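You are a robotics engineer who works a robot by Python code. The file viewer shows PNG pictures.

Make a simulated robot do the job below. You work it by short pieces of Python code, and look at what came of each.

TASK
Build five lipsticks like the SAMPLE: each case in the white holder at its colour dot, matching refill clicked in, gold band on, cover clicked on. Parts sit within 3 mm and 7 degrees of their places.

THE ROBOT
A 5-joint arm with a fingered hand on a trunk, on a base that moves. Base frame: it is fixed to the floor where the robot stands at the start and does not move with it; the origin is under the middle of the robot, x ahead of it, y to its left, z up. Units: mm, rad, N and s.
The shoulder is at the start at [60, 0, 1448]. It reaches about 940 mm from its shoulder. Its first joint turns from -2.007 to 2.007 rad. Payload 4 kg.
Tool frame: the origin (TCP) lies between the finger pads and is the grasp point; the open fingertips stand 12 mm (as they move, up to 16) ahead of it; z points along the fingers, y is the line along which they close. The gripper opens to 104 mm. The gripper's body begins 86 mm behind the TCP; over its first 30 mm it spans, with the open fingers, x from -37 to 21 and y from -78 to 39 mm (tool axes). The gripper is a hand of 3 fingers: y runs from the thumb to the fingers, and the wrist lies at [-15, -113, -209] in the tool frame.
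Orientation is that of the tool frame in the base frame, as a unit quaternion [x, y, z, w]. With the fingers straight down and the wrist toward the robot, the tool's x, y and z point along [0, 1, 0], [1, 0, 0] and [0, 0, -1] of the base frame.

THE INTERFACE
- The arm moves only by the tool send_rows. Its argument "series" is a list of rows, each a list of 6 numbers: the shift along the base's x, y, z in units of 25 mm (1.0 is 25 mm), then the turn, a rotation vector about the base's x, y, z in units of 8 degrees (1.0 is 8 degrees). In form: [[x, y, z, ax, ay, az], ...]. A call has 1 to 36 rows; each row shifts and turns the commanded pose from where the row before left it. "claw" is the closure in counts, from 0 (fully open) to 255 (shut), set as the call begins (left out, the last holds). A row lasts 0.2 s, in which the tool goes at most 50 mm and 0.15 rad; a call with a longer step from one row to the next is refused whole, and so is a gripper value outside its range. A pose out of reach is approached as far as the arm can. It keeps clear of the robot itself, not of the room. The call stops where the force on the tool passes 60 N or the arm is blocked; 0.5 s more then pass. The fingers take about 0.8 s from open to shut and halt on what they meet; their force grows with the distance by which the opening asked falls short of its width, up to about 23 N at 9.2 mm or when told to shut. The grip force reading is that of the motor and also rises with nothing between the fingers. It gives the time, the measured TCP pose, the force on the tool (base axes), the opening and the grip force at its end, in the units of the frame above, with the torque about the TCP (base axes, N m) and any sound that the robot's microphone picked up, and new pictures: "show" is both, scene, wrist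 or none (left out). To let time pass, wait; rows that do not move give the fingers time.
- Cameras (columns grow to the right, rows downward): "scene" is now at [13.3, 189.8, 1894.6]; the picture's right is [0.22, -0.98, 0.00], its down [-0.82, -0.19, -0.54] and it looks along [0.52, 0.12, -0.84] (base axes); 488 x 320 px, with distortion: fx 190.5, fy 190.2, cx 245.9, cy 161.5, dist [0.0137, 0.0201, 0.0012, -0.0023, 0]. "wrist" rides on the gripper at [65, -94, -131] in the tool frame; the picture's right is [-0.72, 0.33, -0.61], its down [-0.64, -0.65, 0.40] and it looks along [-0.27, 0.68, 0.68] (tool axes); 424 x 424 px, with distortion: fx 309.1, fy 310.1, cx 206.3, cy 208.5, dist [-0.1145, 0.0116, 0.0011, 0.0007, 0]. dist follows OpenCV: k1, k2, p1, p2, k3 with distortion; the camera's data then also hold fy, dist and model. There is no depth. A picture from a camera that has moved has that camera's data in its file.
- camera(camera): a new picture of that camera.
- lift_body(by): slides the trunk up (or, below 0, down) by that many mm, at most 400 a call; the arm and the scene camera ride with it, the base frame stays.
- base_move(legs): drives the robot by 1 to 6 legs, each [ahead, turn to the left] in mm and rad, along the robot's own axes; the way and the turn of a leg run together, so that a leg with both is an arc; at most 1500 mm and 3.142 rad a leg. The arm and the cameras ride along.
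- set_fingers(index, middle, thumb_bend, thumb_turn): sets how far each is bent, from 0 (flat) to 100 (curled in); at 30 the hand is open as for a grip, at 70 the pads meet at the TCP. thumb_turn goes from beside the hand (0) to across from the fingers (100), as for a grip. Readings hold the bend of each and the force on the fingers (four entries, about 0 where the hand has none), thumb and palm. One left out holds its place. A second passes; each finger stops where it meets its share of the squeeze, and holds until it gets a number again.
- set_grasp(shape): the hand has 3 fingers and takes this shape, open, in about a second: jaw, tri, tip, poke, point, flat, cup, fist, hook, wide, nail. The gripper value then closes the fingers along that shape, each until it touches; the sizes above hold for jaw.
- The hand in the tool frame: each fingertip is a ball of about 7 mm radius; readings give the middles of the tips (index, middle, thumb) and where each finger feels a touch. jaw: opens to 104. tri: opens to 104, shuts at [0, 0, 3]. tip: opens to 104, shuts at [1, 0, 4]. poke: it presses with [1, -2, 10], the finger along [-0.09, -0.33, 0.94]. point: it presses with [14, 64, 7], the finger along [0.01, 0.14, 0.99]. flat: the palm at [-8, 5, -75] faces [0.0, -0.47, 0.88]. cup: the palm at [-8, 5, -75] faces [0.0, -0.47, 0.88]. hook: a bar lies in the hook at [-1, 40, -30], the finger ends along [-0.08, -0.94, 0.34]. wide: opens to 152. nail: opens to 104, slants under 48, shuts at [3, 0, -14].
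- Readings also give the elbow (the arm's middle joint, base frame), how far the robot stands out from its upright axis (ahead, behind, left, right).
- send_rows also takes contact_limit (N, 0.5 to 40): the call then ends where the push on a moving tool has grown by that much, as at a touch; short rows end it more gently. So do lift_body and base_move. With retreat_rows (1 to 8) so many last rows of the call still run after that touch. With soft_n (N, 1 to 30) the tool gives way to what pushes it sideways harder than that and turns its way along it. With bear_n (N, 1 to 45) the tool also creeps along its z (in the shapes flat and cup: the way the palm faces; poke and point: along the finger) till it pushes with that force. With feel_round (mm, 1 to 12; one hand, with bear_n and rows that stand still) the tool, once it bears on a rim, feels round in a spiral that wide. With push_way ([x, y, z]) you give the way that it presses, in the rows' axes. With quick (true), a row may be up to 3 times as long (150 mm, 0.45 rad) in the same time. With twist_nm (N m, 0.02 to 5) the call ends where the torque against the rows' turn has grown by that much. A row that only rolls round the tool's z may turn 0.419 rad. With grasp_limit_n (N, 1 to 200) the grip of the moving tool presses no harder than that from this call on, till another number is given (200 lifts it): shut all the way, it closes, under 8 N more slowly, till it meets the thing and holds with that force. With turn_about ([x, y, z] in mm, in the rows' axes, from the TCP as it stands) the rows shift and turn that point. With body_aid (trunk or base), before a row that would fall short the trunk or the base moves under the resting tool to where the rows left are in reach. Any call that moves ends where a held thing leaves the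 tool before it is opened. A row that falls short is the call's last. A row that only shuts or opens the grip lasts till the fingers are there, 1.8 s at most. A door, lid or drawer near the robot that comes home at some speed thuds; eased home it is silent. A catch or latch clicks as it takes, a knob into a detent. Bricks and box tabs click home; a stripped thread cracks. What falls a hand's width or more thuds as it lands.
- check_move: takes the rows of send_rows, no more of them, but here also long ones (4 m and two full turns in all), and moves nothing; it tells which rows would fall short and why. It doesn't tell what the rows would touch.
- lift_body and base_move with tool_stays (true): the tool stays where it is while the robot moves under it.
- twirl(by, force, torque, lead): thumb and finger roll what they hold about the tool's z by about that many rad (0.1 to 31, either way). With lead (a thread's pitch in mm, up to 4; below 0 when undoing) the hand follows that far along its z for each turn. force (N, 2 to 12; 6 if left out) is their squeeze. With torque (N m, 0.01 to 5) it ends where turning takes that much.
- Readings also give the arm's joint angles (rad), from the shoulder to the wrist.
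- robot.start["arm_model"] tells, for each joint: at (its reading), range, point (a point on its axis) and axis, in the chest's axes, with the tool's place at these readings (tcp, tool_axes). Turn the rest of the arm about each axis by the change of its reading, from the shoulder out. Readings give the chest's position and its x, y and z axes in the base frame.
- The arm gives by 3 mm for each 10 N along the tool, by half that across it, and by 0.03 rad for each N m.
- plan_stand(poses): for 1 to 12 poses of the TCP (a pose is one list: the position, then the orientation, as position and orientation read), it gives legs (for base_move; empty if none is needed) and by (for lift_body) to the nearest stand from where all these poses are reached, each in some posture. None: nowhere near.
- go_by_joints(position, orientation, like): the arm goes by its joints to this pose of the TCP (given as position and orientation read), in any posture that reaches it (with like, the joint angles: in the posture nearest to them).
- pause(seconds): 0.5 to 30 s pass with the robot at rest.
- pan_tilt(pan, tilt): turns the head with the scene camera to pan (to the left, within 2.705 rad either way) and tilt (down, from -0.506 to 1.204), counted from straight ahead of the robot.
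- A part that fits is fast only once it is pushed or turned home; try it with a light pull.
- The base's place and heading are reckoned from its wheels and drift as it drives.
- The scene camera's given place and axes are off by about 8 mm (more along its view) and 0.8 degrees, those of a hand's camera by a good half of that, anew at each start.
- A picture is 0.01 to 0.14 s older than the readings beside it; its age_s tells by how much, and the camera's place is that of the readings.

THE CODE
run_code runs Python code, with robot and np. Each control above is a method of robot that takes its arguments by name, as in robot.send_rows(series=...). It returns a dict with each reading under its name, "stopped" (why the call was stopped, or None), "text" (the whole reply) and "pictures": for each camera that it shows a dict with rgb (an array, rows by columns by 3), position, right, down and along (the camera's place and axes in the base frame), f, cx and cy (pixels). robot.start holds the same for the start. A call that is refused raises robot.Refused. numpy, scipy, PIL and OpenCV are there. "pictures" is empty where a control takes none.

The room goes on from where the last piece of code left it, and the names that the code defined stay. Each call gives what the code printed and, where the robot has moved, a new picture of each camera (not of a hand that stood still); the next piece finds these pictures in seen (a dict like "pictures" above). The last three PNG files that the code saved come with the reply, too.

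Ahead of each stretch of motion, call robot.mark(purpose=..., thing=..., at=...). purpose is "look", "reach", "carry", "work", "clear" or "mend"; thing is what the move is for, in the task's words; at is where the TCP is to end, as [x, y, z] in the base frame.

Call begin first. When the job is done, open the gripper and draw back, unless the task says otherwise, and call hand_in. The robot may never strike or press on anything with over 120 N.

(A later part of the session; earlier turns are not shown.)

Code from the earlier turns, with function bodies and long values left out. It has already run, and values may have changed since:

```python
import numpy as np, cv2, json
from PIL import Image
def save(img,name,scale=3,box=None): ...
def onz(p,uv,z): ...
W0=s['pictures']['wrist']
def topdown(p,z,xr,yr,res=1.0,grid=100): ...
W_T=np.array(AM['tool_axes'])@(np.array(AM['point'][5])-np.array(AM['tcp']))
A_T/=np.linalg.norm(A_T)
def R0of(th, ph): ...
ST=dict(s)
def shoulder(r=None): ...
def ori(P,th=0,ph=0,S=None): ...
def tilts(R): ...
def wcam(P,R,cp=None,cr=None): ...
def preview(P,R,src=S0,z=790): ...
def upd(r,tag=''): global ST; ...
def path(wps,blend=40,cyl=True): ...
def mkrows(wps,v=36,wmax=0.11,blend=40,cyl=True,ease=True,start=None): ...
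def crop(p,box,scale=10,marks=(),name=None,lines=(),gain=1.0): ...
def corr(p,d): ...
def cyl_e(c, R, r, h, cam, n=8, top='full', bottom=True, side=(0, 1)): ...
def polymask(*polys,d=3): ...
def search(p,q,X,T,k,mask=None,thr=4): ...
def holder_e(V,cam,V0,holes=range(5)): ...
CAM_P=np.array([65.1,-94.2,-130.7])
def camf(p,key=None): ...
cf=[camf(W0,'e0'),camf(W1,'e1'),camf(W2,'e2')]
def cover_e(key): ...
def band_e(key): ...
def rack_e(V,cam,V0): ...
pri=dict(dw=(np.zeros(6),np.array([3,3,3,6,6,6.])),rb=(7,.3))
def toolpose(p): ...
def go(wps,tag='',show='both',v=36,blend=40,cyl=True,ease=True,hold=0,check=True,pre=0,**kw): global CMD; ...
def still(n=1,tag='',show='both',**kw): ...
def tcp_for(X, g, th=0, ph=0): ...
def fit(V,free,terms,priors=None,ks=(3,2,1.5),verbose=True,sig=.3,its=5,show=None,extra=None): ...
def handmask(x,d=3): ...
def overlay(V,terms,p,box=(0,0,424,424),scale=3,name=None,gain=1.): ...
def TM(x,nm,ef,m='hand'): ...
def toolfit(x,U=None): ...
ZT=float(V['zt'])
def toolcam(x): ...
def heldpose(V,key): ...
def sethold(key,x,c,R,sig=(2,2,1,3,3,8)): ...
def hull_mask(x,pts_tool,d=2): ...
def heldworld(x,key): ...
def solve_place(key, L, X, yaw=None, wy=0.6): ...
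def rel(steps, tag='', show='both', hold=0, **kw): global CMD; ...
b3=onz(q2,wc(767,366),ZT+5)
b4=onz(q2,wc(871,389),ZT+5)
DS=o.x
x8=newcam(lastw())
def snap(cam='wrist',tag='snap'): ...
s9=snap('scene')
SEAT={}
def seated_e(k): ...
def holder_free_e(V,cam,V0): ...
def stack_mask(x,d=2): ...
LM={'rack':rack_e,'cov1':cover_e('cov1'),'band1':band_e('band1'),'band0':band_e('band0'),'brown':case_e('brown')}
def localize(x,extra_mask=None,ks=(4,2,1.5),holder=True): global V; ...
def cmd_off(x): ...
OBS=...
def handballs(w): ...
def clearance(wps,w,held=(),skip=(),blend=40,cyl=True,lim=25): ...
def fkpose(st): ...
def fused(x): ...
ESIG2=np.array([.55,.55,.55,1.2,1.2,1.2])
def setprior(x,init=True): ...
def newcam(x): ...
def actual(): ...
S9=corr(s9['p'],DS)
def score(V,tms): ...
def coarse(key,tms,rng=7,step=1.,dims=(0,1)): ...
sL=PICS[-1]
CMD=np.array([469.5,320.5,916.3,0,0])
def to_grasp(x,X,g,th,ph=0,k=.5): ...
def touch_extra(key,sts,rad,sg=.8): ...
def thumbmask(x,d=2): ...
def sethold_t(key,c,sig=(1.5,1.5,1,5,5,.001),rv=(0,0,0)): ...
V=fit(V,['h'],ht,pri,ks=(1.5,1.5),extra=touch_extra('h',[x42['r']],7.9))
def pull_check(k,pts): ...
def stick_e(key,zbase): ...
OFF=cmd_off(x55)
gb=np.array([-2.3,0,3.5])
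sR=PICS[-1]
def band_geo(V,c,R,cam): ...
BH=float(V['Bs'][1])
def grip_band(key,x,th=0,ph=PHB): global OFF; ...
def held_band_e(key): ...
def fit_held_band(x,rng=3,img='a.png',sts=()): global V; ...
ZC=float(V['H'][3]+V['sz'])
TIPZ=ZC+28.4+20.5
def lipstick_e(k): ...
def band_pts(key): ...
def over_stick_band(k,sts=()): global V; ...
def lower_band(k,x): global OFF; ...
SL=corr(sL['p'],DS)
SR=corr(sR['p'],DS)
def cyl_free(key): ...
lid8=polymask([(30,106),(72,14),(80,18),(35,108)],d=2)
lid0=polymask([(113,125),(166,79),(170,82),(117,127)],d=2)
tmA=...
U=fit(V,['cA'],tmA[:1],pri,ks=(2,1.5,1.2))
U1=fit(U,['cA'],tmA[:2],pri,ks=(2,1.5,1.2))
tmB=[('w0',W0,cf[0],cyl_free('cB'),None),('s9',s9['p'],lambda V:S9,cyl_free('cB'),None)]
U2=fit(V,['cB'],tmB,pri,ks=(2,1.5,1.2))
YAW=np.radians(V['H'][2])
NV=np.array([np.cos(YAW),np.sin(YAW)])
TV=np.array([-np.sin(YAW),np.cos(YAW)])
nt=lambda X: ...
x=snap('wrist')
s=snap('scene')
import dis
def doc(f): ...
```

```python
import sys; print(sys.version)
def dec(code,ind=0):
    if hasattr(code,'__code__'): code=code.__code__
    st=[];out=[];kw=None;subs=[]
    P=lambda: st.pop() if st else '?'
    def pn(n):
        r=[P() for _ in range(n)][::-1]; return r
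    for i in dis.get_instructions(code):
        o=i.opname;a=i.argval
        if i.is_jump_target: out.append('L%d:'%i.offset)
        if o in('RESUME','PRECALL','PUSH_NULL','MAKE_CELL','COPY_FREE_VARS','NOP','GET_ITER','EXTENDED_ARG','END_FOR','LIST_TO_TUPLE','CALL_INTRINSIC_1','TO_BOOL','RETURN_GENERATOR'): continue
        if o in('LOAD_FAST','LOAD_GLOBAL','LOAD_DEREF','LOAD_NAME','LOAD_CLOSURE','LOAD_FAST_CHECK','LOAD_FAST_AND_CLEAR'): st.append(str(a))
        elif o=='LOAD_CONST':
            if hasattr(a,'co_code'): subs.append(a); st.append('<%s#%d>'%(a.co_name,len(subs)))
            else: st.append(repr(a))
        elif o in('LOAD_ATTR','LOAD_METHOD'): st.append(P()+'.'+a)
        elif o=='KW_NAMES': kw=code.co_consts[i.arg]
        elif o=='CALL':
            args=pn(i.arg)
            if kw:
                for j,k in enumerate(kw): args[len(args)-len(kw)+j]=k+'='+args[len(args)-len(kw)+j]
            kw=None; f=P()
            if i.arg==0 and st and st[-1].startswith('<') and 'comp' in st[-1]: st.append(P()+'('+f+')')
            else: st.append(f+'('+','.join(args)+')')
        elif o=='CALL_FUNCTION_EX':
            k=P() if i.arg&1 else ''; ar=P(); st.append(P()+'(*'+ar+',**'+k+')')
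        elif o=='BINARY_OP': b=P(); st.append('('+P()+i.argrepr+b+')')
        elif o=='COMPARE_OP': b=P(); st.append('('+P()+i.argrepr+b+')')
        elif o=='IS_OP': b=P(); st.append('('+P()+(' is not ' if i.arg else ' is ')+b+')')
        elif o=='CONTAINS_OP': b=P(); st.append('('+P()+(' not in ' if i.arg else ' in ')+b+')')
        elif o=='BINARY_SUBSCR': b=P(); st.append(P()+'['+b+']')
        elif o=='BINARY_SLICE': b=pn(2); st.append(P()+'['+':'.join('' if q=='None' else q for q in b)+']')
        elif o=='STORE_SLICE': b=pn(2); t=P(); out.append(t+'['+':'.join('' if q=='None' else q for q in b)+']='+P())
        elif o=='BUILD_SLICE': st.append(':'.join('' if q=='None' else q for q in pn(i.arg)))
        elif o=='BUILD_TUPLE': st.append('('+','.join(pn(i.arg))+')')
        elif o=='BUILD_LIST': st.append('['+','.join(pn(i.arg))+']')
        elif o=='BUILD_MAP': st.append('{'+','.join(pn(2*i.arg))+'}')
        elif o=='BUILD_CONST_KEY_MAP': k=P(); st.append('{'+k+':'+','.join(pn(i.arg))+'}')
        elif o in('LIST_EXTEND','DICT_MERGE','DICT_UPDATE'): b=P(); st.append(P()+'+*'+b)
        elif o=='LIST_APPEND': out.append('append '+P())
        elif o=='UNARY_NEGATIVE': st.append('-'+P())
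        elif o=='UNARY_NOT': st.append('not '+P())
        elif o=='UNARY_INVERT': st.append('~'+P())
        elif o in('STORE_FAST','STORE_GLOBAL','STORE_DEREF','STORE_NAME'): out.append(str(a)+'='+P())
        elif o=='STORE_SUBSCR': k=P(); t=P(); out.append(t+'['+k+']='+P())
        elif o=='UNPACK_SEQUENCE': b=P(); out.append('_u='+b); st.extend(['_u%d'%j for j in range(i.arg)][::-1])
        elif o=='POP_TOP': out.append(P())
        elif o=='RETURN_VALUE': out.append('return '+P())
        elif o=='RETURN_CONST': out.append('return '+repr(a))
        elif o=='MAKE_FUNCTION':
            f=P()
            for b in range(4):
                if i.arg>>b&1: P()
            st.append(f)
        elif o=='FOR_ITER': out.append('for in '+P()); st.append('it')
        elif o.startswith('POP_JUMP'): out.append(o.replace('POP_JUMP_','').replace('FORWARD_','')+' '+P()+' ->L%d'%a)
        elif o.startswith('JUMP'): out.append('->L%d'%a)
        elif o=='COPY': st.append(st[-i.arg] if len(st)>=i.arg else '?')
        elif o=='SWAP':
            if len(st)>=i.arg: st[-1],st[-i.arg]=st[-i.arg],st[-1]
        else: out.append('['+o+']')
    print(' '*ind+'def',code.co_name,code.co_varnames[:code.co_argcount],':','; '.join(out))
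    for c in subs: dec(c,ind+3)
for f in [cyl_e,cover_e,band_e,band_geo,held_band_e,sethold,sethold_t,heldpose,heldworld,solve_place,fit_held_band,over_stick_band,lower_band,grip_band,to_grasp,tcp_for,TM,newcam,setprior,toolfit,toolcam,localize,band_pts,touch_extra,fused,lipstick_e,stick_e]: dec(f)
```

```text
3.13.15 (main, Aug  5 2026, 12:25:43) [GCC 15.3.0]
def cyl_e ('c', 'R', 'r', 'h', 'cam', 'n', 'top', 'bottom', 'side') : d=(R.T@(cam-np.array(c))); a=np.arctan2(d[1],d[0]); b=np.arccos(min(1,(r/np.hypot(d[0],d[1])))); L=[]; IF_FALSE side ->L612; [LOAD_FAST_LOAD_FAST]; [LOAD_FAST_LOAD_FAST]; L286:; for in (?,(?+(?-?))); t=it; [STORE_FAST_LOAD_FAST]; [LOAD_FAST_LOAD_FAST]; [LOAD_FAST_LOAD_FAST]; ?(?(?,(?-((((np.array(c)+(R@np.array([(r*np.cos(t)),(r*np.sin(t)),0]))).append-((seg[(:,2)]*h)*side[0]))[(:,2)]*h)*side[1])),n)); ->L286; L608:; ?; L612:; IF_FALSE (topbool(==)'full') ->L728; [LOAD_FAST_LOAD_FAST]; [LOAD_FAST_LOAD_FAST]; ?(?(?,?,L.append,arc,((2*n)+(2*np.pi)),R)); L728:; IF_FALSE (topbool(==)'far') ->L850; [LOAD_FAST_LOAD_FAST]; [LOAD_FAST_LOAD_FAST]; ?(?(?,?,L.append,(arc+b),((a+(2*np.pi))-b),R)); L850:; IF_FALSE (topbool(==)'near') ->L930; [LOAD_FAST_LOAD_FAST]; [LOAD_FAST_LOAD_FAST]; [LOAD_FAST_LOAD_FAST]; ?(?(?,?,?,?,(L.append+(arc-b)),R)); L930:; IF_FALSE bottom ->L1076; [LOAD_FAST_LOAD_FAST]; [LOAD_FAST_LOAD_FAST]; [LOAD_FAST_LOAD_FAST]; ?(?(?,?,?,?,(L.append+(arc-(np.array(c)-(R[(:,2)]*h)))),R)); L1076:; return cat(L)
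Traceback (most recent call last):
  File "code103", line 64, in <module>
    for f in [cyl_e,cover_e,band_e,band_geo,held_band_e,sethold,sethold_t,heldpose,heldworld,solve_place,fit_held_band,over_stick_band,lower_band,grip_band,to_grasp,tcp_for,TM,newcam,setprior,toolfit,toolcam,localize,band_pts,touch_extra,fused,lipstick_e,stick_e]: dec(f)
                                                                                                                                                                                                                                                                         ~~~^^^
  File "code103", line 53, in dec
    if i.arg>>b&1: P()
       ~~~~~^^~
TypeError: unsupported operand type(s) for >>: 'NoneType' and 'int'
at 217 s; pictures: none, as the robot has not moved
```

```python
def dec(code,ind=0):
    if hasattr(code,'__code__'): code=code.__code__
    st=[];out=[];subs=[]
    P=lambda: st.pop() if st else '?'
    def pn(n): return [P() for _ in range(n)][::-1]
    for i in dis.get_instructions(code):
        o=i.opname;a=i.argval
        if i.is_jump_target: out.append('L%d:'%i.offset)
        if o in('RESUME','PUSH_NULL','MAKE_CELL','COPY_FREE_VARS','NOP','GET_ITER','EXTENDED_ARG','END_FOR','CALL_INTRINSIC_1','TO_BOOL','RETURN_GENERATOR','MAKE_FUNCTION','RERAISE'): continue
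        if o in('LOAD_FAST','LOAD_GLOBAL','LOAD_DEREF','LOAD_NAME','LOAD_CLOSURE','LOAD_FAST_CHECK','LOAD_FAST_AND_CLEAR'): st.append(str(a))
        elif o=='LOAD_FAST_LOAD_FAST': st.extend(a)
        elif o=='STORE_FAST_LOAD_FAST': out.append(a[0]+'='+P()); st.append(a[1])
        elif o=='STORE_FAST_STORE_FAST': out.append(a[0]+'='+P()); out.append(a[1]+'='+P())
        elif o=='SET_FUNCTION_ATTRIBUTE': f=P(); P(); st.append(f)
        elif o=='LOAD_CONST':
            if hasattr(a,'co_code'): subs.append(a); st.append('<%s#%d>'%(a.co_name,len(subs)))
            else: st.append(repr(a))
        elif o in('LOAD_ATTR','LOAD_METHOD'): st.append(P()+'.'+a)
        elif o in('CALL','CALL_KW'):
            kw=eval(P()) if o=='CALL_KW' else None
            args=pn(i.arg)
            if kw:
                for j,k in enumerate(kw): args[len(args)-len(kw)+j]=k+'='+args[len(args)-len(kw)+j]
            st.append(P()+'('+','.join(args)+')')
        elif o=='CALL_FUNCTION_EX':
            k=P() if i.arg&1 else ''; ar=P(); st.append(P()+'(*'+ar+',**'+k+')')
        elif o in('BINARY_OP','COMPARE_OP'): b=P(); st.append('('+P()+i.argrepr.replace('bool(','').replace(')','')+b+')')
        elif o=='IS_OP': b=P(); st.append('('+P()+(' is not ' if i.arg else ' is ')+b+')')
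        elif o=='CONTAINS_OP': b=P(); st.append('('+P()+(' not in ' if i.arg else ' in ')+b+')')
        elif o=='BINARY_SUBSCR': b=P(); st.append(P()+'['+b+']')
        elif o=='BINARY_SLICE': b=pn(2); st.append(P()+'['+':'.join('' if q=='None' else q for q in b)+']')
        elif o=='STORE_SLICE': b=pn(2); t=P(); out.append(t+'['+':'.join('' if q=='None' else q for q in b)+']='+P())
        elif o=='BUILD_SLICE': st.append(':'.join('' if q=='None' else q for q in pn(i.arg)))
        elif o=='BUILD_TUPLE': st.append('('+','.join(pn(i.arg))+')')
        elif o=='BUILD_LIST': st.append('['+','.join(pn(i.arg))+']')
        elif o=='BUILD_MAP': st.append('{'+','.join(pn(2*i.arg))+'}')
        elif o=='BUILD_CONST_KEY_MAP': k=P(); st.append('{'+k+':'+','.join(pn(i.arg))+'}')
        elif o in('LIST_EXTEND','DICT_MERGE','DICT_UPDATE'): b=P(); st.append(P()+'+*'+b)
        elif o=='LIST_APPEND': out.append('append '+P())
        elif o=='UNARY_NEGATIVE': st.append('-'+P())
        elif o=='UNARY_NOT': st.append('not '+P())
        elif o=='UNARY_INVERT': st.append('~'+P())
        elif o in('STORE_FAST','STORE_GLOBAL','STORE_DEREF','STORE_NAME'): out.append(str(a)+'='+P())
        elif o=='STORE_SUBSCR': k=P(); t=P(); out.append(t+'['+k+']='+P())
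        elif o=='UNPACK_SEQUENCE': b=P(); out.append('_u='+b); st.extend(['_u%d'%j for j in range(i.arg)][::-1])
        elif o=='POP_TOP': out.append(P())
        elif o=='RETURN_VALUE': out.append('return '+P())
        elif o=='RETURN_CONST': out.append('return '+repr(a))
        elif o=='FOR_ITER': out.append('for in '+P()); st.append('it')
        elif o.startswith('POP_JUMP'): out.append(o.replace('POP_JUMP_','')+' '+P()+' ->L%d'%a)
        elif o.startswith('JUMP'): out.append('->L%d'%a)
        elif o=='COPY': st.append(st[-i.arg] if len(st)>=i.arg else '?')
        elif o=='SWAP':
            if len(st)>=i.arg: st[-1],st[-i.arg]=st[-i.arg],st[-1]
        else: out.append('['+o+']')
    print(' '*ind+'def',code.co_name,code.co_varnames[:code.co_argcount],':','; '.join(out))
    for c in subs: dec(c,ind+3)
for f in [cyl_e,cover_e,band_e,band_geo,held_band_e,sethold,sethold_t,heldpose,heldworld,solve_place,fit_held_band,over_stick_band,lower_band,grip_band,to_grasp,tcp_for,TM,newcam,setprior,toolfit,toolcam,localize,band_pts,touch_extra,fused,lipstick_e,stick_e,cyl_free]: dec(f)
```

```text
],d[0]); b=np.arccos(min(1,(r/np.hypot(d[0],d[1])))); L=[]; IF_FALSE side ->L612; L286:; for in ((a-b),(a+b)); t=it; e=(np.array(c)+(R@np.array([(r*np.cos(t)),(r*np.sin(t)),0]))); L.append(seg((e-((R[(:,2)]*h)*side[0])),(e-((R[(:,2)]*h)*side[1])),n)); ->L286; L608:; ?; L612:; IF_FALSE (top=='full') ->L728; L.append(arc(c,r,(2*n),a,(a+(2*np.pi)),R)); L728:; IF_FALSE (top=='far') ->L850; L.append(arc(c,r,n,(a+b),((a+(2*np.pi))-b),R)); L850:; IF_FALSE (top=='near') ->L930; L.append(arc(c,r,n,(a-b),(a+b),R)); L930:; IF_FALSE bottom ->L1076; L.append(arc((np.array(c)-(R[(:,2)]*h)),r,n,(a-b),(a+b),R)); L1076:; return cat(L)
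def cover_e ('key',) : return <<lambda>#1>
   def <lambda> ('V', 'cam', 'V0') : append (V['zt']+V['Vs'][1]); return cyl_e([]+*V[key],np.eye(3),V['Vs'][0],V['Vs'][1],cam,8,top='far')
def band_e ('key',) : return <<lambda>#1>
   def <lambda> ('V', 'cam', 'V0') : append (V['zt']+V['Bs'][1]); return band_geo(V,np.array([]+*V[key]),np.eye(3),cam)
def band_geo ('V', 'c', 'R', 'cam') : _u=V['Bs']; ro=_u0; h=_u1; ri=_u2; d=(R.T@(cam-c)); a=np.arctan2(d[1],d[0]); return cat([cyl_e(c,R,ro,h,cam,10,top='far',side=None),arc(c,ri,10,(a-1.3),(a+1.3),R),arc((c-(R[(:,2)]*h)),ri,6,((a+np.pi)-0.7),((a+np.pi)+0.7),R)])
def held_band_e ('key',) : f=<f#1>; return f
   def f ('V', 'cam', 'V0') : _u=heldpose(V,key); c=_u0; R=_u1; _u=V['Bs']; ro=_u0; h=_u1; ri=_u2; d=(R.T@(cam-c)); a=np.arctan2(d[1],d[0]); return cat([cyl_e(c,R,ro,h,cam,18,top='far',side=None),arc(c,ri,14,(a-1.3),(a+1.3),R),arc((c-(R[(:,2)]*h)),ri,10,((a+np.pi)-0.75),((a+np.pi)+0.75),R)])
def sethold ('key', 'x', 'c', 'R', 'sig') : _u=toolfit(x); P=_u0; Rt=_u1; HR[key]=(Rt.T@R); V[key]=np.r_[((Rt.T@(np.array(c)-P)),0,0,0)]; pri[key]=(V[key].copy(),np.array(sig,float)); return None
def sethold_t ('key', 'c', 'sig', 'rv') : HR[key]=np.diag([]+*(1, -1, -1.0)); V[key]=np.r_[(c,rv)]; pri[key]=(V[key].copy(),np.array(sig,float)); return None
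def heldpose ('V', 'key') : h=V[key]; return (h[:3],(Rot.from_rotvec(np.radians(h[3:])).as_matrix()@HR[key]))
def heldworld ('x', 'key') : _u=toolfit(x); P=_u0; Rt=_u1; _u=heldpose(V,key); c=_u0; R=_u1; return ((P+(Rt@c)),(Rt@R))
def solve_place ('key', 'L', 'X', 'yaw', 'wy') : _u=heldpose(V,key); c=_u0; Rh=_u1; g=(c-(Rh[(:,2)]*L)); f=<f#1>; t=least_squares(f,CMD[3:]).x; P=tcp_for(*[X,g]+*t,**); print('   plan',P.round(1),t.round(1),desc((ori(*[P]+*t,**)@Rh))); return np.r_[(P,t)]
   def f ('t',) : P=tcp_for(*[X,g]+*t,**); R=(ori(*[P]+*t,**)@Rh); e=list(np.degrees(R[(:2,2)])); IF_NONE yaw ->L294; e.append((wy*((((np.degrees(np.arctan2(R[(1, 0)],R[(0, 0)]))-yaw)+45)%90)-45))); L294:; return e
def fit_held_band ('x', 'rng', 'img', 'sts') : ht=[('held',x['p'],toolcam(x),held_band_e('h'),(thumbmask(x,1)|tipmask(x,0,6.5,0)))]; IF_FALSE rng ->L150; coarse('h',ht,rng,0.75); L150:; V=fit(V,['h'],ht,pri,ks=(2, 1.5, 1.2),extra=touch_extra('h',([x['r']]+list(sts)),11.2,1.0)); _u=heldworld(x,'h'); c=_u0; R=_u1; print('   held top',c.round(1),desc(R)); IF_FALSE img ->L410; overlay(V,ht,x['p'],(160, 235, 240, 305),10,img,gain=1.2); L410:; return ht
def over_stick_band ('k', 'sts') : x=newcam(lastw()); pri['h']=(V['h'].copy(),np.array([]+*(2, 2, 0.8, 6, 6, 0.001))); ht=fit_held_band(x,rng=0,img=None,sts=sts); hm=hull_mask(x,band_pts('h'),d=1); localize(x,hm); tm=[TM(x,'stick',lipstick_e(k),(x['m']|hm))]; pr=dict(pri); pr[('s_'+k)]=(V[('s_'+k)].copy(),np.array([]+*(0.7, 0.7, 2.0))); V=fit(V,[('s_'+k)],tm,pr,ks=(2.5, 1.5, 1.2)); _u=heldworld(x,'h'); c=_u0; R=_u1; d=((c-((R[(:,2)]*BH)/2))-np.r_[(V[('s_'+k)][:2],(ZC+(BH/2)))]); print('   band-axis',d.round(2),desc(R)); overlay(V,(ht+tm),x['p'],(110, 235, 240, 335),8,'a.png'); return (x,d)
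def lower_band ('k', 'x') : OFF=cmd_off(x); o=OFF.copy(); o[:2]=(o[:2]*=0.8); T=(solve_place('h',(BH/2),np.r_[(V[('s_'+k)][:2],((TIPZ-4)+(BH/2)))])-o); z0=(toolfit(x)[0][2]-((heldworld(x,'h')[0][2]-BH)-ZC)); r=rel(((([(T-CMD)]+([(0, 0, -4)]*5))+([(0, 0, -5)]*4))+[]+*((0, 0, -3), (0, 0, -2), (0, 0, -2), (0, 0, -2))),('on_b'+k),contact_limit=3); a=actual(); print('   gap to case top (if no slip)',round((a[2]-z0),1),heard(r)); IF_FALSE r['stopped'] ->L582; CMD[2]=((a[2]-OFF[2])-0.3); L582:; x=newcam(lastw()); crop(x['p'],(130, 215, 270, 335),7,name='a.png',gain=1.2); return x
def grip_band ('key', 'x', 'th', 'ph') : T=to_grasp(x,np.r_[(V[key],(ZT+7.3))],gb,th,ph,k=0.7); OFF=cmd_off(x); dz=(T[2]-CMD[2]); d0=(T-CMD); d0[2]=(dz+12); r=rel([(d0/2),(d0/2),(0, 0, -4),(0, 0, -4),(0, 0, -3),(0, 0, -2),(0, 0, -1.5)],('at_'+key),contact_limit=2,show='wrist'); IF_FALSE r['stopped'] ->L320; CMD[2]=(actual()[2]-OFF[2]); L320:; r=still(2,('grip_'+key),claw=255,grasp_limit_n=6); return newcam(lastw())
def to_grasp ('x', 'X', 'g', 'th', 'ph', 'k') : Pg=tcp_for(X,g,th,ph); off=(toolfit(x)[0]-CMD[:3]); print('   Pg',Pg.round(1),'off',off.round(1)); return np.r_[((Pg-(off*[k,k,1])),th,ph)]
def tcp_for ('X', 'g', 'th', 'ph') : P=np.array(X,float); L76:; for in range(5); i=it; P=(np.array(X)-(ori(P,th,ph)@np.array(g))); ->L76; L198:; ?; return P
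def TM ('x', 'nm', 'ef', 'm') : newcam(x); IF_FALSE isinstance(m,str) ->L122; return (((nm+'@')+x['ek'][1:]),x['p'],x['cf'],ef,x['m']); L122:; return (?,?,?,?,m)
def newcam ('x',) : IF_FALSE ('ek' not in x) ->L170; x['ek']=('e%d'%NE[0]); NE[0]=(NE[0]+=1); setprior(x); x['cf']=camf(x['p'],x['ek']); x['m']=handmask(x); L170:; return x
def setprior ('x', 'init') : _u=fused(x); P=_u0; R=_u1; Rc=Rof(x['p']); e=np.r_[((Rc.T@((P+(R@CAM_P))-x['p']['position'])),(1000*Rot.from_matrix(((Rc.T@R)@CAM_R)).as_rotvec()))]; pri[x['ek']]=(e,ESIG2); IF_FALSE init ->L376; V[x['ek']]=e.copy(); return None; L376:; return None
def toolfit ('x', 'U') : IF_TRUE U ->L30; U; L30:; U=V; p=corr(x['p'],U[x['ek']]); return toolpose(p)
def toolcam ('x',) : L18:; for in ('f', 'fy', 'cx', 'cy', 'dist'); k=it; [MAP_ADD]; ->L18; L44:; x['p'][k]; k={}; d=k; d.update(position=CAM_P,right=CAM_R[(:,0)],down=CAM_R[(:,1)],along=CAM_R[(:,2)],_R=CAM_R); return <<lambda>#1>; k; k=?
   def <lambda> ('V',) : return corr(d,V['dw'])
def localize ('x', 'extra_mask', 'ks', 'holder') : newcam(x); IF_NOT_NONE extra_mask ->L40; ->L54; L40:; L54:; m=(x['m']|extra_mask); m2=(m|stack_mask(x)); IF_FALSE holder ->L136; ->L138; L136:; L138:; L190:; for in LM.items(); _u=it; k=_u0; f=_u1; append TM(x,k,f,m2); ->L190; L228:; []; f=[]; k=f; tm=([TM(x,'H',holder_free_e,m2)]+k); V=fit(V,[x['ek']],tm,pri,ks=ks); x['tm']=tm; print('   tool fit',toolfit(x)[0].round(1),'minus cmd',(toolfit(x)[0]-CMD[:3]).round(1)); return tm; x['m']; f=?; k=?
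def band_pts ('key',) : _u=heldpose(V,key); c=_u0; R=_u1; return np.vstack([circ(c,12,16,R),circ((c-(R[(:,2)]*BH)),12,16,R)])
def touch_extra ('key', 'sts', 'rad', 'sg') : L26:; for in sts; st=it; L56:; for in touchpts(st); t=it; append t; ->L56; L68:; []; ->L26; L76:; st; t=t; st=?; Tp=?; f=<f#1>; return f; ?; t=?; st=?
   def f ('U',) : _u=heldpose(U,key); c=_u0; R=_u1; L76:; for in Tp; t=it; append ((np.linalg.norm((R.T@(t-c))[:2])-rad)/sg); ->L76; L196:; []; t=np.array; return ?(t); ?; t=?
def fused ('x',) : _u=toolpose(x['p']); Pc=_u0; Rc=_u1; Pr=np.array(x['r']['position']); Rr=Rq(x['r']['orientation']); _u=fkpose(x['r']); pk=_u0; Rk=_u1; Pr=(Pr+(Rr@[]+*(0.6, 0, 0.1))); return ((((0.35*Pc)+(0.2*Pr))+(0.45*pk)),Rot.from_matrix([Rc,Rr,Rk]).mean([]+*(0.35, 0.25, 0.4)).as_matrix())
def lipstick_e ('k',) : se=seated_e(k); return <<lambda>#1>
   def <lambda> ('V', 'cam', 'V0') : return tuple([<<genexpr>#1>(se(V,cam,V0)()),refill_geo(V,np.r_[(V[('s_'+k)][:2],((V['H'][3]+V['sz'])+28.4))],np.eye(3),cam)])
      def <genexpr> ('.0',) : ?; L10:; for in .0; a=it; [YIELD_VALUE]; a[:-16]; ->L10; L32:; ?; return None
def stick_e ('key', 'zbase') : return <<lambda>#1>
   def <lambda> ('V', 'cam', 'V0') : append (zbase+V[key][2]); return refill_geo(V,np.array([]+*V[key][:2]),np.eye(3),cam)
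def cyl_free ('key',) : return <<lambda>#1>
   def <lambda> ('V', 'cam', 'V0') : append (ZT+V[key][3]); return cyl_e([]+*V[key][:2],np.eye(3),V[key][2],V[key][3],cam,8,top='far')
at 217 s; pictures: none, as the robot has not moved
```

```python
for f in [go,mkrows,path,rel,ori,R0of,tilts,fit,search,camf,corr,coarse,score,overlay,crop,clearance,handballs,stack_mask,hull_mask,thumbmask,handmask,holder_free_e,holder_e,seated_e,rack_e,topdown,fkpose,toolpose,wcam,preview]: dec(f)
```

```text
pend np.r_[(a,np.zeros((5-len(a))))]; ->L38; L152:; []; a=[CMD]; D=?((path+a),blend,cyl)[::2]; L254:; for in held; h=it; append np.array(h,float)[None]; ->L254; L322:; []; h=[handballs(w)]; B=?((np.vstack+h)); best={}; O=dict(OBS); L418:; for in SEAT.items(); _u=it; k=_u0; st=_u1; append 17; append 839.5; O[('seat_'+k)]=[]+*V[('s_'+k)][:2]; IF_TRUE (st>0) ->L500; ->L418; L500:; IF_FALSE (st>1) ->L548; ->L550; L548:; L550:; append 8; IF_FALSE (st<3) ->L568; ->L570; L568:; L570:; append 892; O[('stick_'+k)]=886; ->L418; L592:; 11.5; L600:; for in D; d=it; C=(d[:3]+(B[(:,:3)]@ori(d[:3],d[3],d[4]).T)); L740:; for in O.items(); _u=it; k=_u0; _u=_u1; x=_u0; y=_u1; r_=_u2; zt=_u3; IF_FALSE (k in skip) ->L776; ->L740; L776:; a=(np.hypot((C[(:,0)]-x),(C[(:,1)]-y))-r_); b=(C[(:,2)]-zt); e=(np.where(((a>0)&(b>0)),np.hypot(a,b),np.maximum(a,b))-B[(:,3)]).min(); IF_TRUE (e<best.get(k,1000000000.0)) ->L1130; ->L740; L1130:; best[k]=round(float(e),1); ->L740; L1180:; []+*V[('s_'+k)][:2]; ->L600; L1190:; ?; L1250:; for in best.items(); _u=it; k=_u0; v=_u1; IF_TRUE (v<lim) ->L1278; ->L1250; L1278:; [MAP_ADD]; ->L1250; L1288:; v; v=k; k={}; '   clearance'(v,k); return best; print; a=?; ?; h=?; ?; v=?; k=?
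def handballs ('w',) : h=(w/2); B=[]; L20:; for in (6, -11.5); x=it; B=(B+=[(x,(h+7.5),4,7.5),((x+1),(h+15),-4,8.5),((x+2),((0.85*h)+26),-14,10),((x+3),((0.7*h)+34),-27,10),((x+4),((0.5*h)+40),-42,12),((x+4),((0.3*h)+38),-60,13),((x+3),30,-80,16)]); ->L20; L204:; ?; B=(B+=[(0,(-h-7.5),3,7.5),(0,(-h-15),-6,10),(0,((-0.7*h)-27),-24,11),(0,((-0.4*h)-33),-45,16),(-3, -40, -75, 27),(-8, -20, -105, 35),(65, -94, -131, 30)]); return np.array(B,float)
def stack_mask ('x', 'd') : q=corr(x['p'],(V['dw']+V[x['ek']])); m=np.zeros((424, 424),np.uint8); _u=holder_frame(V); _=_u0; RH=_u1; L218:; for in SEAT.items(); _u=it; k=_u0; st=_u1; c=np.r_[(V[('s_'+k)][:2],V['H'][3])]; T=np.array(rect(c,RH,26,26)); sets=[np.vstack([T,(T+[]+*(0, 0, 18))])]; IF_FALSE (st>0) ->L640; IF_FALSE (st>1) ->L540; ->L542; L540:; L542:; IF_FALSE (st<3) ->L584; ->L586; L584:; L586:; IF_FALSE (st>2) ->L608; ->L610; L608:; L610:; (c+[]+*(0, 0, 18))(12,9,12)(circ([c,(0+[0,64,70])(11,7,12)])); L640:; L644:; for in sets; S_=it; IF_TRUE (((S_-q['position'])@Rof(q))[(:,2)]>30).all() ->L750; ->L644; L750:; u=proj(q,S_); IF_TRUE (np.abs((u-212)).max()<450) ->L860; ->L644; L860:; m=(m|=polymask(cv2.convexHull(u.astype(np.float32))[(:,0)],d=d)); ->L644; L1000:; circ; ->L218; L1010:; np.vstack; return m
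def hull_mask ('x', 'pts_tool', 'd') : u=proj(toolcam(x)(V),pts_tool); return polymask(cv2.convexHull(u.astype(np.float32))[(:,0)],d=d)
def thumbmask ('x', 'd') : q=toolcam(x)(V); m=polymask(PALM,d=0); c=np.array(x['r']['fingertips'][2],float); u=proj(q,c)[0]; rr=(2348.4/np.linalg.norm((c-q['position']))); b=(228,((u[1]*0.75)+80)); mid=(u+((np.array(b)-u)*0.25)); I=<<lambda>#1>; cv2.line(m,I(u),I(mid),1,int(((2*rr)+1))); cv2.line(m,I(mid),I(b),1,int(((2*rr)*1.15))); cv2.circle(m,I(mid),int((rr*1.35)),1,-1); return cv2.dilate(m,np.ones((((2*d)+1),((2*d)+1)),np.uint8))
   def <lambda> ('a',) : return <<genexpr>#1>(a())
      def <genexpr> ('.0',) : ?; L10:; for in .0; z=it; [YIELD_VALUE]; int(round(z)); ->L10; L64:; ?; return None
def handmask ('x', 'd') : p=x['p']; q=corr(p,V['dw']); _u=toolpose(p); P=_u0; R=_u1; m=polymask(PALM,d=0); L138:; for in enumerate(x['r']['fingertips']); _u=it; i=_u0; t=_u1; c=(P+(R@np.array(t))); u=proj(q,c)[0]; rr=(2255.7/np.linalg.norm((c-q['position']))); b=[]+*((255, 178), (280, 208), (228, 328))[i]; mid=(u+((np.array(b)-u)*0.45)); I=<<lambda>#1>; cv2.line(m,I(u),I(mid),1,int(((2*rr)+1))); cv2.line(m,I(mid),I(b),1,int(((2*rr)*[]+*(1.45, 1.3, 1.6)[i]))); cv2.line(m,I(b),I([]+*((295, 170), (300, 195), (250, 300))[i]),1,int(((2*rr)*1.5))); ->L138; L718:; ?; return cv2.dilate(m,np.ones((((2*d)+1),((2*d)+1)),np.uint8))
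   def <lambda> ('a',) : return <<genexpr>#1>(a())
      def <genexpr> ('.0',) : ?; L10:; for in .0; z=it; [YIELD_VALUE]; int(round(z)); ->L10; L64:; ?; return None
def holder_free_e ('V', 'cam', 'V0') : _u=holder_frame(V); c=_u0; R=_u1; _u=V['Hs']; hs=_u0; pitch=_u1; dn=_u2; dr=_u3; off=_u4; Wd=_u5; Ln=_u6; L=[]; L92:; for in HI.items(); _u=it; k=_u0; i=_u1; IF_FALSE (k not in SEAT) ->L198; L.append(rect_e(hole_c(V,i),R,hs,hs,6)); L198:; L.append(arc((hole_c(V,i)-(R[(:,0)]*dn)),dr,14)); ->L92; L302:; ?; C=rect((c+(R[(:,0)]*off)),R,Wd,Ln); L=(L+=[seg(C[0],C[1],8),seg(C[1],C[2],36,0.03),seg(C[2],C[3],8),seg(C[3],C[0],36,0.03)]); return cat(L)
def holder_e ('V', 'cam', 'V0', 'holes') : _u=holder_frame(V); c=_u0; R=_u1; _u=V['Hs']; hs=_u0; pitch=_u1; dn=_u2; dr=_u3; off=_u4; Wd=_u5; Ln=_u6; L=[]; L56:; for in holes; i=it; L.append(rect_e(hole_c(V,i),R,hs,hs,6)); L.append(arc((hole_c(V,i)-(R[(:,0)]*dn)),dr,12)); ->L56; L242:; ?; C=rect((c+(R[(:,0)]*off)),R,Wd,Ln); L=(L+=[seg(C[0],C[1],8),seg(C[1],C[2],30,0.03),seg(C[2],C[3],8),seg(C[3],C[0],30,0.03)]); return cat(L)
def seated_e ('k',) : f=<f#1>; return f
   def f ('V', 'cam', 'V0') : _u=V['Cs']; a=_u0; h=_u1; rb=_u2; _u=V[('s_'+k)]; x=_u0; y=_u1; yw=_u2; c=np.array([x,y,(V['H'][3]+V['sz'])]); R=Rz(np.radians(yw)); append (V0['H'][3]+V0['sz']); c0=np.array([]+*V0[('s_'+k)][:2]); R0=Rz(np.radians(V0[('s_'+k)][2])); return cat([box_e(c,R,a,a,17,camfreeze(V0,cam),c0,R0,bottom=False,frac=0.9),arc(c,rb,16)])
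def rack_e ('V', 'cam', 'V0') : _u=V['rack']; x=_u0; y=_u1; yw=_u2; a=_u3; b=_u4; h=_u5; R=Rz(np.radians(yw)); c=np.array([x,y,(V['zt']+h)]); T=rect(c,R,a,b); L174:; for in T; t=it; append (t-[0,0,h]); ->L174; L198:; []; B=t; t=?; return cat([seg(T[0],T[1],6),seg(T[1],T[2],24,0.03),seg(T[2],T[3],6),seg(B[1],B[2],24,0.03),seg(T[3],T[0],24,0.03)]); ?; t=?
def topdown ('p', 'z', 'xr', 'yr', 'res', 'grid') : xs=np.arange(xr[1],xr[0],-res); ys=np.arange(yr[1],yr[0],-res); _u=np.meshgrid(ys,xs); Y=_u0; X=_u1; P=np.stack([X.ravel(),Y.ravel(),np.full(X.size,z)],1); uv=proj(p,P).astype(np.float32); c=((P-np.array(p['position']))@Rof(p)); bad=((c[(:,2)]<1)|(np.hypot(c[(:,0)],c[(:,1)])>(1.9*c[(:,2)]))); uv[bad]=-10; im=cv2.remap(np.ascontiguousarray(p['rgb']),uv[(:,0)].reshape(X.shape),uv[(:,1)].reshape(X.shape),cv2.INTER_CUBIC); IF_FALSE grid ->L1770; L996:; for in np.arange((np.ceil((xr[0]/grid))*grid),xr[1],grid); gx=it; r=int(((xr[1]-gx)/res)); cv2.line(im,(0,r),(12,r),(0, 0, 255),1); cv2.putText(im,str(int(gx)),(14,(r+4)),0,0.4,(0, 0, 255),1); L1308:; for in np.arange((np.ceil((yr[0]/grid))*grid),yr[1],grid); gy=it; cv2.drawMarker(im,(int(((yr[1]-gy)/res)),r),(0, 0, 255),cv2.MARKER_CROSS,5,1); ->L1308; L1438:; ?; ->L996; L1446:; ?; L1558:; for in np.arange((np.ceil((yr[0]/grid))*grid),yr[1],grid); gy=it; c_=int(((yr[1]-gy)/res)); cv2.line(im,(c_,0),(c_,12),(0, 0, 255),1); cv2.putText(im,str(int(gy)),((c_-10),24),0,0.4,(0, 0, 255),1); ->L1558; L1766:; ?; L1770:; return im
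def fkpose ('st',) : _u=fk(st['joint angles']); pk=_u0; Rk=_u1; ax=np.array(st['chest axes']).T; _u=np.linalg.svd(ax); U_=_u0; _=_u1; Vt=_u2; ax=(U_@Vt); return (((ax@pk)+st['chest position']),(ax@Rk))
def toolpose ('p',) : R=(Rof(p)@CAM_R.T); return ((np.array(p['position'])-(R@CAM_P)),R)
def wcam ('P', 'R', 'cp', 'cr') : L16:; for in ('f', 'fy', 'cx', 'cy', 'dist'); k=it; [MAP_ADD]; ->L16; L44:; W0[k]; d=k; k={}; IF_NOT_NONE cr ->L70; ->L72; L70:; L72:; Rc=(CAM_R@cr); IF_NOT_NONE cp ->L158; ->L160; L158:; L160:; np.array(P)(position=(R+(CAM_P@cp)),right=Rc[(:,0)],down=Rc[(:,1)],along=Rc[(:,2)]); return d; R; k=k
def preview ('P', 'R', 'src', 'z') : c=wcam(P,R); d=(NRM@Rof(c).T); X=(c['position']+(d*((z-c['position'][2])/np.minimum(d[(:,2)],-0.001))[(:,None)])); uv=proj(src,X).astype(np.float32); im=cv2.remap(np.ascontiguousarray(src['rgb']),uv[(:,0)].reshape(424,424),uv[(:,1)].reshape(424,424),cv2.INTER_LINEAR); cv2.polylines(im,[HANDPOLY.astype(np.int32)],True,(0, 255, 0),1); L604:; for in ((345, 295), (362, 248), (378, 203), (394, 157), (410, 110)); h=it; u=proj(c,[h[0],h[1],812])[0]; cv2.circle(im,(int(u[0]),int(u[1])),6,(255, 0, 0),1); ->L604; L762:; ?; return im
at 217 s; pictures: none, as the robot has not moved
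```

```python
for f in [go,mkrows,path,rel,ori,R0of,tilts,fit,search,camf,corr,coarse,score,overlay,crop]: dec(f)
print(A_T,W_T,CAM_P,ESIG2,BH,TIPZ,ZC,gb)
```

```text
:; search(p(q,X,T,k,m(V),m)); ->L418; L722:; obs.append; rs=<rs#2>; jac=<jac#3>; L782:; for in range(2); it=it; L842:; for in range(len(terms)); i=it; append jac(<<lambda>#4>,dep[i]); ->L842; L886:; []; EJ=i; i=?; L940:; for in EJ; _u=it; e=_u0; J=_u1; append e; ->L940; L960:; []; J=np.concatenate; e=J; E=?(e); L1026:; for in EJ; _u=it; e=_u0; J=_u1; append J; ->L1026; L1046:; []; J=np.vstack; e=J; J=?(e); H0=(np.eye(N)*0.0001); g0=np.zeros(N); L1188:; for in priors.items(); _u=it; kk=_u0; _u=_u1; m_=_u0; s_=_u1; IF_TRUE (kk in idx) ->L1222; ->L1188; L1222:; sl=slice(idx[kk],(idx[kk]+V[kk].size)); iw=(np.ones(V[kk].size)/(np.array(s_,float)**2)).ravel(); H0[(sl,sl)]=(H0[(sl,sl)]+=np.diag(iw)); g0[sl]=(g0[sl]+=(iw*(V[kk]-m_).ravel())); ->L1188; L1590:; ?; IF_FALSE extra ->L1812; U=Track(V); extra(U); L1686:; for in U.used; u=it; IF_TRUE (u in idx) ->L1708; ->L1686; L1708:; append u; ->L1686; L1716:; []; u=extra; _u=?(jac,u); e=_u0; Je=_u1; H0=(H0+=(Je.T@Je)); g0=(g0+=(Je.T@e)); L1812:; dx=np.zeros(N); L1876:; for in range(its); j=it; e=(E+(J@dx)); w=(1/(1+((e*e)/2))); H=((J.T@(J*w[(:,None)]))+H0); dx=-np.linalg.solve(H,((J.T@(w*E))+g0)); ->L1876; L2090:; ?; V=dict(V); L2120:; for in free; kk=it; V[kk]=(V[kk]+dx[idx[kk]:(idx[kk]+V[kk].size)].reshape(V[kk].shape)); ->L2120; L2258:; ?; ->L782; L2268:; ?; ->L376; L2278:; ?; sd=np.sqrt(np.diag(np.linalg.inv(H))); IF_FALSE verbose ->L3050; IF_TRUE show ->L2456; show; L2456:; L2458:; for in free; kk=it; print(kk,np.round(V[kk],2),'+-',sd[idx[kk]:(idx[kk]+V[kk].size)].round(2)); ->L2458; L2622:; ?; out=[]; L2670:; for in range(len(terms)); i=it; w=obs[i][2]; e=rs(i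,V); IF_TRUE (w>0).any() ->L2762; ->L2670; L2762:; out.append(('%s:%d/%.2f'%(terms[i][0],(w>0).sum(),(np.median(np.abs((e[(w>0)]/w[(w>0)])))*sig)))); ->L2670; L2970:; ?; IF_FALSE show ->L3030; ->L3032; L3030:; L3032:; ' '.join(out[-14:](out)); L3050:; return V; print; v=?; k=?; ?; k=?; ?; u=?; ?; i=?; ?; J=?; e=?; ?; J=?; e=?; ?; u=?
   def <genexpr> ('.0',) : ?; L12:; for in .0; k=it; [YIELD_VALUE]; V[k].size; ->L12; L56:; ?; return None
   def rs ('i', 'U') : _u=terms[i]; nm=_u0; p=_u1; cf=_u2; ef=_u3; m=_u4; _u=obs[i]; uv=_u0; n=_u1; w=_u2; q=cf(U); _u=ef(U,q['position'],V0); X=_u0; T=_u1; return ((np.nan_to_num(((proj(q,X)-uv)*n).sum(1))*w)/sig)
   def jac ('f', 'deps') : e=f(V); J=np.zeros((len(e),N)); L88:; for in deps; kk=it; L142:; for in range(V[kk].size); j=it; U=dict(V); a=np.array(V[kk],float); a.flat[j]=(a.flat[j]+=0.001); U[kk]=a; J[(:,(idx[kk]+j))]=((f(U)-e)/0.001); ->L142; L338:; ?; ->L88; L346:; ?; return (e,J)
   def <lambda> ('U',) : return rs(i,U)
def search ('p', 'q', 'X', 'T', 'k', 'mask', 'thr') : uv=proj(q,X); t=(proj(q,(X+(T*0.1)))-uv); t=(t/=(np.linalg.norm(t,axis=1)[(:,None)]+1e-12)); n=np.stack([-t[(:,1)],t[(:,0)]],1); s_=np.arange((-k-0.5),(k+0.51),0.25); im=fimg(p); prof=0; L316:; for in (-0.8, 0, 0.8); o=it; Q=((uv[(:,None)]+(n[(:,None)]*s_[(None,:,None)]))+(t[(:,None)]*o)); L472:; for in range(3); c=it; append map_coordinates(im[(Ellipsis,c)],[Q[(Ellipsis, 1)],Q[(Ellipsis, 0)]],order=1,mode='nearest'); ->L472; L532:; []; c=np.stack; prof=(?+(prof(c,-1)/3)); ->L316; L566:; ?; g=np.linalg.norm((prof[(:,4:)]-prof[(:,:-4)]),axis=-1); ss=s_[2:-2]; g=gaussian_filter(g,(0, 1.0),mode='nearest'); pk=np.zeros_like(g); pk[(:,1:-1)]=((g[(:,1:-1)]>=g[(:,:-2)])&(g[(:,1:-1)]>=g[(:,2:)])); sc=((np.sqrt(g)*pk)*np.exp((-0.5*((ss/(0.75*k))**2)))); j=np.clip(sc.argmax(1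),1,(len(ss)-2)); i=np.arange(len(j)); c=g[(i,(j+1))]; b=g[(i,j)]; a=g[(i,(j-1))]; off=(ss[j]+(0.25*np.clip(((0.5*(a-c))/np.minimum(((a-(2*b))+c),-1e-06)),-1,1))); ok=(((((((sc.max(1)>0)&(b>thr))&(uv[(:,0)]>2))&(uv[(:,1)]>2))&(uv[(:,0)]<(im.shape[1]-3)))&(uv[(:,1)]<(im.shape[0]-3)))&(((X-q['position'])@Rof(q))[(:,2)]>20)); IF_NONE mask ->L1790; ii=np.clip(np.round(uv).astype(int),0,423); ok=(ok&=(mask[(ii[(:,1)],ii[(:,0)])]==0)); L1790:; return ((uv+(n*off[(:,None)])),n,(ok*np.minimum(1,np.sqrt((b/20))))); ?; c=?
def camf ('p', 'key') : IF_FALSE key ->L34; return <<lambda>#1>; L34:; return <<lambda>#2>
   def <lambda> ('V',) : return corr(p,(V['dw']+V[key]))
   def <lambda> ('V',) : return corr(p,V['dw'])
def corr ('p', 'd') : R=Rof(p); Rn=(R@Rot.from_rotvec((np.array(d[3:])/1000)).as_matrix()); q=dict(p); q.update(position=(np.array(p['position'])+(R@np.array(d[:3]))),right=Rn[(:,0)],down=Rn[(:,1)],along=Rn[(:,2)],_R=Rn); return q
def coarse ('key', 'tms', 'rng', 'step', 'dims') : best=(-1, None); v0=np.array(V[key],float); L126:; for in np.arange(-rng,(rng+0.01),step); a=it; L186:; for in np.arange(-rng,(rng+0.01),step); b=it; U=dict(V); v=v0.copy(); v[dims[0]]=(v[dims[0]]+=a); v[dims[1]]=(v[dims[1]]+=b); U[key]=v; sc__=score(U,tms); IF_TRUE (sc__>best[0]) ->L362; ->L186; L362:; best=(sc__,v); ->L186; L372:; ?; ->L126; L380:; ?; V[key]=best[1]; print('   coarse',key,(best[1]-v0)[list(dims)],round(best[0],2)); return None
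def score ('V', 'tms') : tot=0; L12:; for in tms; _u=it; nm=_u0; p=_u1; cfn=_u2; ef=_u3; m=_u4; q=cfn(V); _u=ef(V,q['position'],dict(V)); X=_u0; T=_u1; uv=proj(q,X); t=(proj(q,(X+(T*0.1)))-uv); t=(t/=(np.linalg.norm(t,axis=1)[(:,None)]+1e-12)); n=np.stack([-t[(:,1)],t[(:,0)]],1); IF_FALSE ('_g' not in p) ->L400; p['_g']=gaussian_filter(p['rgb'].astype(float),(0.8, 0.8, 0)); L400:; S_=<<lambda>#1>; g_=np.sqrt(np.linalg.norm((S_((uv+n))-S_((uv-n))),axis=1)); ii=np.clip(np.round(uv).astype(int),0,423); IF_NOT_NONE m ->L744; ->L788; L744:; L788:; ok=(m[(ii[(:,1)],ii[(:,0)])]==0); tot=(tot+=(g_[ok].sum()/(ok.sum()+8))); ->L12; L878:; np.ones(len(uv),bool); return tot
   def <lambda> ('Q',) : L66:; for in range(3); c=it; append map_coordinates(p['_g'][(Ellipsis,c)],[Q[(:,1)],Q[(:,0)]],order=1,mode='nearest'); ->L66; L148:; []; c=np.stack; return ?(c,-1); ?; c=?
def overlay ('V', 'terms', 'p', 'box', 'scale', 'name', 'gain') : M=[]; L10:; for in terms; _u=it; nm=_u0; pp=_u1; cf=_u2; ef=_u3; m=_u4; IF_TRUE (pp is p) ->L36; ->L10; L36:; IF_FALSE callable(m) ->L84; ->L86; L84:; L86:; m=m; q=cf(V); _u=ef(V,q['position'],dict(V)); X=_u0; T=_u1; uv=proj(q,X); L174:; for in uv; u=it; IF_FALSE (0<=u[0]) ->L218; IF_TRUE (u[0]<423) ->L216; ->L174; L216:; ->L224; L218:; m(V); ->L174; L224:; IF_FALSE (0<=u[1]) ->L262; IF_TRUE (u[1]<423) ->L260; ->L174; L260:; ->L268; L262:; ?; ->L174; L268:; IF_NONE m ->L386; IF_FALSE m[(int(round(u[1])),int(round(u[0])))] ->L386; ->L174; L386:; M.append(u); ->L174; L424:; ?; ->L10; L432:; ?; return crop(p,box,scale,marks=M,name=name,gain=gain)
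def crop ('p', 'box', 'scale', 'marks', 'name', 'lines', 'gain') : _u=box; x0=_u0; y0=_u1; x1=_u2; y1=_u3; IF_FALSE isinstance(p,dict) ->L72; ->L74; L72:; L74:; img=p; x0=max(0,int(x0)); y0=max(0,int(y0)); x1=int(x1); y1=int(y1); im=cv2.resize(np.ascontiguousarray(img[(y0:y1,x0:x1)]),None,fx=scale,fy=scale,interpolation=cv2.INTER_CUBIC); IF_FALSE (gain!=1) ->L474; im=np.clip((255*((im/255.0)**(1/gain))),0,255).astype(np.uint8); L474:; T=<<lambda>#1>; L494:; for in marks; u=it; cv2.circle(im,T(u),32,(0, 255, 0),-1,cv2.LINE_AA,4); ->L494; L596:; p['rgb']; L604:; for in lines; L=it; L646:; for in zip(L[:-1],L[1:]); _u=it; a=_u0; b=_u1; cv2.line(im,T(a),T(b),(0, 255, 255),1,cv2.LINE_AA,4); ->L646; L764:; ?; ->L604; L772:; ?; L820:; for in range((((x0+9)//10)*10),x1,10); x=it; X=int((((x-x0)+0.5)*scale)); cv2.line(im,(X,0),(X,6),(0, 0, 255),1); cv2.putText(im,str(x),((X-10),17),0,0.35,(0, 0, 255),1); ->L820; L1010:; ?; L1058:; for in range((((y0+9)//10)*10),y1,10); y=it; Y=int((((y-y0)+0.5)*scale)); cv2.line(im,(0,Y),(6,Y),(0, 0, 255),1); cv2.putText(im,str(y),(8,(Y+4)),0,0.35,(0, 0, 255),1); ->L1058; L1248:; ?; IF_FALSE name ->L1338; Image.fromarray(im).save(name); L1338:; return im
   def <lambda> ('u',) : return (int(round((((((u[0]-x0)+0.5)*scale)-0.5)*16))),int(round((((((u[1]-y0)+0.5)*scale)-0.5)*16))))
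[0.00001661 0.6018857  0.79858225] [ -15.11647 -113.50051 -209.22257] [  65.1  -94.2 -130.7] [0.55 0.55 0.55 1.2  1.2  1.2 ] 9.110975632339517 888.8440640386834 839.9440640386835 [-2.3  0.   3.5]
at 217 s; pictures: none, as the robot has not moved
```

```python
for f in [go,mkrows,path,rel,ori,R0of,tilts,upd,still]: dec(f)
```

```text
def go ('wps', 'tag', 'show', 'v', 'blend', 'cyl', 'ease', 'hold', 'check', 'pre') : L16:; for in wps; w=it; append np.r_[(w,np.zeros((5-len(w))))]; ->L16; L130:; []; wps=w; w=?; rows=((([([0.0]*6)]*pre)+mkrows(wps,v=v,blend=blend,cyl=cyl,ease=ease,start=CMD))+([([0.0]*6)]*hold)); IF_TRUE (len(rows)<=36) ->L276; [LOAD_ASSERTION_ERROR]; [RAISE_VARARGS]; L276:; IF_FALSE check ->L374; c=robot.check_move(series=rows); IF_FALSE ('every row is in reach' not in c['text']) ->L374; [RAISE_VARARGS]; L374:; r=upd(robot.send_rows(*(),**{('series', 'show'):rows,show}+*kw),tag); brief(); CMD=np.array(wps[-1],float); IF_FALSE (show in ('both', 'wrist')) ->L740; a=actual(); print('   cam-derived',a.round(1),'minus cmd',(a-CMD).round(1)); IF_FALSE r['stopped'] ->L736; CMD=np.r_[(a[:3],CMD[3:])]; L736:; return r; L740:; IF_FALSE r['stopped'] ->L822; CMD=np.r_[(r['position'],CMD[3:])]; L822:; return r; len(rows)(); w=RuntimeError(c['text'])
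def mkrows ('wps', 'v', 'wmax', 'blend', 'cyl', 'ease', 'start') : IF_NOT_NONE start ->L28; ->L78; L28:; L78:; st=np.array(start,float); L108:; for in wps; w=it; append np.r_[(w,np.zeros((5-len(w))))]; ->L108; L222:; []; w=[st]; D=cur()((path+w),blend,cyl); L260:; for in D; d=it; append ori(d[:3],d[3],d[4]); ->L260; L314:; []; Rs=d; d=?; L378:; for in range((len(D)-1)); i=it; append max((np.linalg.norm((D[((i+1),:3)]-D[(i,:3)]))/v),(Rot.from_matrix((Rs[(i+1)]@Rs[i].T)).magnitude()/wmax),1e-09); ->L378; L626:; []; ds=i; i=?; sc_=np.r_[(0,np.cumsum(ds))]; T=sc_[-1]; IF_FALSE ease ->L932; IF_FALSE (T>1) ->L932; n=int(np.ceil((T+1.4))); w=np.ones(n); IF_FALSE (n>=5) ->L910; w[0]=0.45; w[1]=0.85; w[-1]=0.35; w[-2]=0.75; ->L1054; L910:; w[0]=0.6; w[-1]=0.5; ->L1054; L932:; n=max(1,int(np.ceil(T))); w=np.ones(n); L1054:; u=((np.cumsum(w)/w.sum())*T); L1182:; for in u; x=it; L1220:; for in range(5); j=it; append np.interp(x,sc_,D[(:,j)]); ->L1220; L1288:; []; j=[]; append j; ->L1182; L1302:; x; j=j; x=np.array; K=?(?); rows=[]; p0=D[(0,:3)]; R0=Rs[0]; L1358:; for in K; k=it; R=ori(k[:3],k[3],k[4]); L1636:; for in np.r_[(((k[:3]-p0)/25),(Rot.from_matrix((R@R0.T)).as_rotvec()/np.radians(8)))]; x=it; append float(x); ->L1636; L1668:; []; x=rows.append; ?(x); p0=k[:3]; R0=R; ->L1358; L1704:; ?; return rows; ?; w=?; ?; d=?; ?; i=?; ?; j=?; ?; j=?; x=?; ?; x=?
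def path ('wps', 'blend', 'cyl') : S=shoulder(); toc=<toc#1>; frc=<frc#2>; L68:; for in wps; w=it; append toc(w); ->L68; L92:; []; C=w; w=?; pts=[C[0]]; L154:; for in range(1,len(C)); i=it; a=pts[-1]; b=C[i]; IF_FALSE (i<(len(C)-1)) ->L808; l1=np.linalg.norm((b-C[(i-1)])[:3]); l2=np.linalg.norm((C[(i+1)]-b)[:3]); b0=(b+((C[(i-1)]-b)*min(0.5,(blend/max(l1,1e-06))))); b1=(b+((C[(i+1)]-b)*min(0.5,(blend/max(l2,1e-06))))); L604:; for in np.linspace(0,1,40)[1:]; t=it; append (a+((b0-a)*t)); ->L604; L632:; []; t=pts; pts=(?+=t); L710:; for in np.linspace(0,1,20)[1:]; t=it; append (((((1-t)**2)*b0)+(((2*t)*(1-t))*b))+((t*t)*b1)); ->L710; L788:; []; t=pts; pts=(?+=t); ->L154; L808:; L872:; for in np.linspace(0,1,40)[1:]; t=it; append (a+((b-a)*t)); ->L872; L900:; []; t=pts; pts=(?+=t); ->L154; L920:; ?; L968:; for in pts; c=it; append frc(c); ->L968; L994:; []; c=np.array; return ?(c); ?; w=?; ?; t=?; ?; t=?; ?; t=?; ?; c=?
   def toc ('w',) : w=np.array(w,float); IF_TRUE cyl ->L74; return w; L74:; d=(w[:2]-S[:2]); return np.r_[(np.hypot(*d,**),(np.arctan2(d[1],d[0])*500),w[2:])]
   def frc ('c',) : IF_TRUE cyl ->L22; return c; L22:; return np.r_[((S[0]+(c[0]*np.cos((c[1]/500)))),(S[1]+(c[0]*np.sin((c[1]/500)))),c[2:])]
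def rel ('steps', 'tag', 'show', 'hold') : rows=[]; c=CMD.copy(); L50:; for in steps; d=it; n=(c+np.r_[(d,np.zeros((5-len(d))))]); L464:; for in np.r_[(((n[:3]-c[:3])/25),(Rot.from_matrix((ori(*[n[:3]]+*n[3:],**)@ori(*[c[:3]]+*c[3:],**).T)).as_rotvec()/np.radians(8)))]; z=it; append float(z); ->L464; L496:; []; z=rows.append; ?(z); c=n; ->L50; L522:; ?; r=upd(robot.send_rows(*(),**{('series', 'show'):(rows+([([0.0]*6)]*hold)),show}+*kw),tag); brief(); print('   ff',r['finger forces']); CMD=c; IF_FALSE (show in ('both', 'wrist')) ->L806; a=actual(); print('   cam-derived',a.round(1),'minus cmd',(a-CMD).round(1)); L806:; return r; ?; z=?
def ori ('P', 'th', 'ph', 'S') : IF_NOT_NONE S ->L28; ->L30; L28:; L30:; S=S; R0=R0of(th,ph); a=(R0@A_T); w=(R0@W_T); az0=np.arctan2(a[1],a[0]); lat=(np.array([-np.sin(az0),np.cos(az0),0])@w); d=(np.array(P[:2])-S[:2]); r=np.linalg.norm(d); az=(np.arctan2(d[1],d[0])+np.arcsin((lat/r))); return (Rz((az-az0))@R0)
def R0of ('th', 'ph') : return ((Rot.from_rotvec([np.radians(th),0,0]).as_matrix()@Rot.from_rotvec([0,-np.radians(ph),0]).as_matrix())@RD)
def tilts ('R',) : g=(R.T@np.array([]+*(0, 0, 1.0))); f=<<lambda>#1>; return least_squares(f,[0,0]).x
   def <lambda> ('x',) : return ((R0of(*x,**).T@np.array([]+*(0, 0, 1.0)))-g)
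def upd ('r', 'tag') : L46:; for in r.items(); _u=it; k=_u0; v=_u1; IF_TRUE (k!='pictures') ->L72; ->L46; L72:; [MAP_ADD]; ->L46; L80:; v; v=k; k={}; ST=k; LOG.append((tag,ST)); IF_TRUE r.get('pictures') ->L196; r.get('pictures'); L196:; L226:; for in {}.items(); _u=it; k=_u0; p=_u1; PICS.append(dict(cam=k,p=p,r=ST,tag=tag)); ->L226; L308:; v; return r; ?; v=?; k=?
def still ('n', 'tag', 'show') : r=upd(robot.send_rows(*(),**{('series', 'show'):([([0.0]*6)]*n),show}+*kw),tag); brief(); print('   tips',r['fingertips'],'ff',r['finger forces'],'bend',r['bend']); IF_FALSE (show in ('both', 'wrist')) ->L292; a=actual(); print('   cam-derived',a.round(1),'minus cmd',(a-CMD).round(1)); L292:; return r
at 217 s; pictures: none, as the robot has not moved
```

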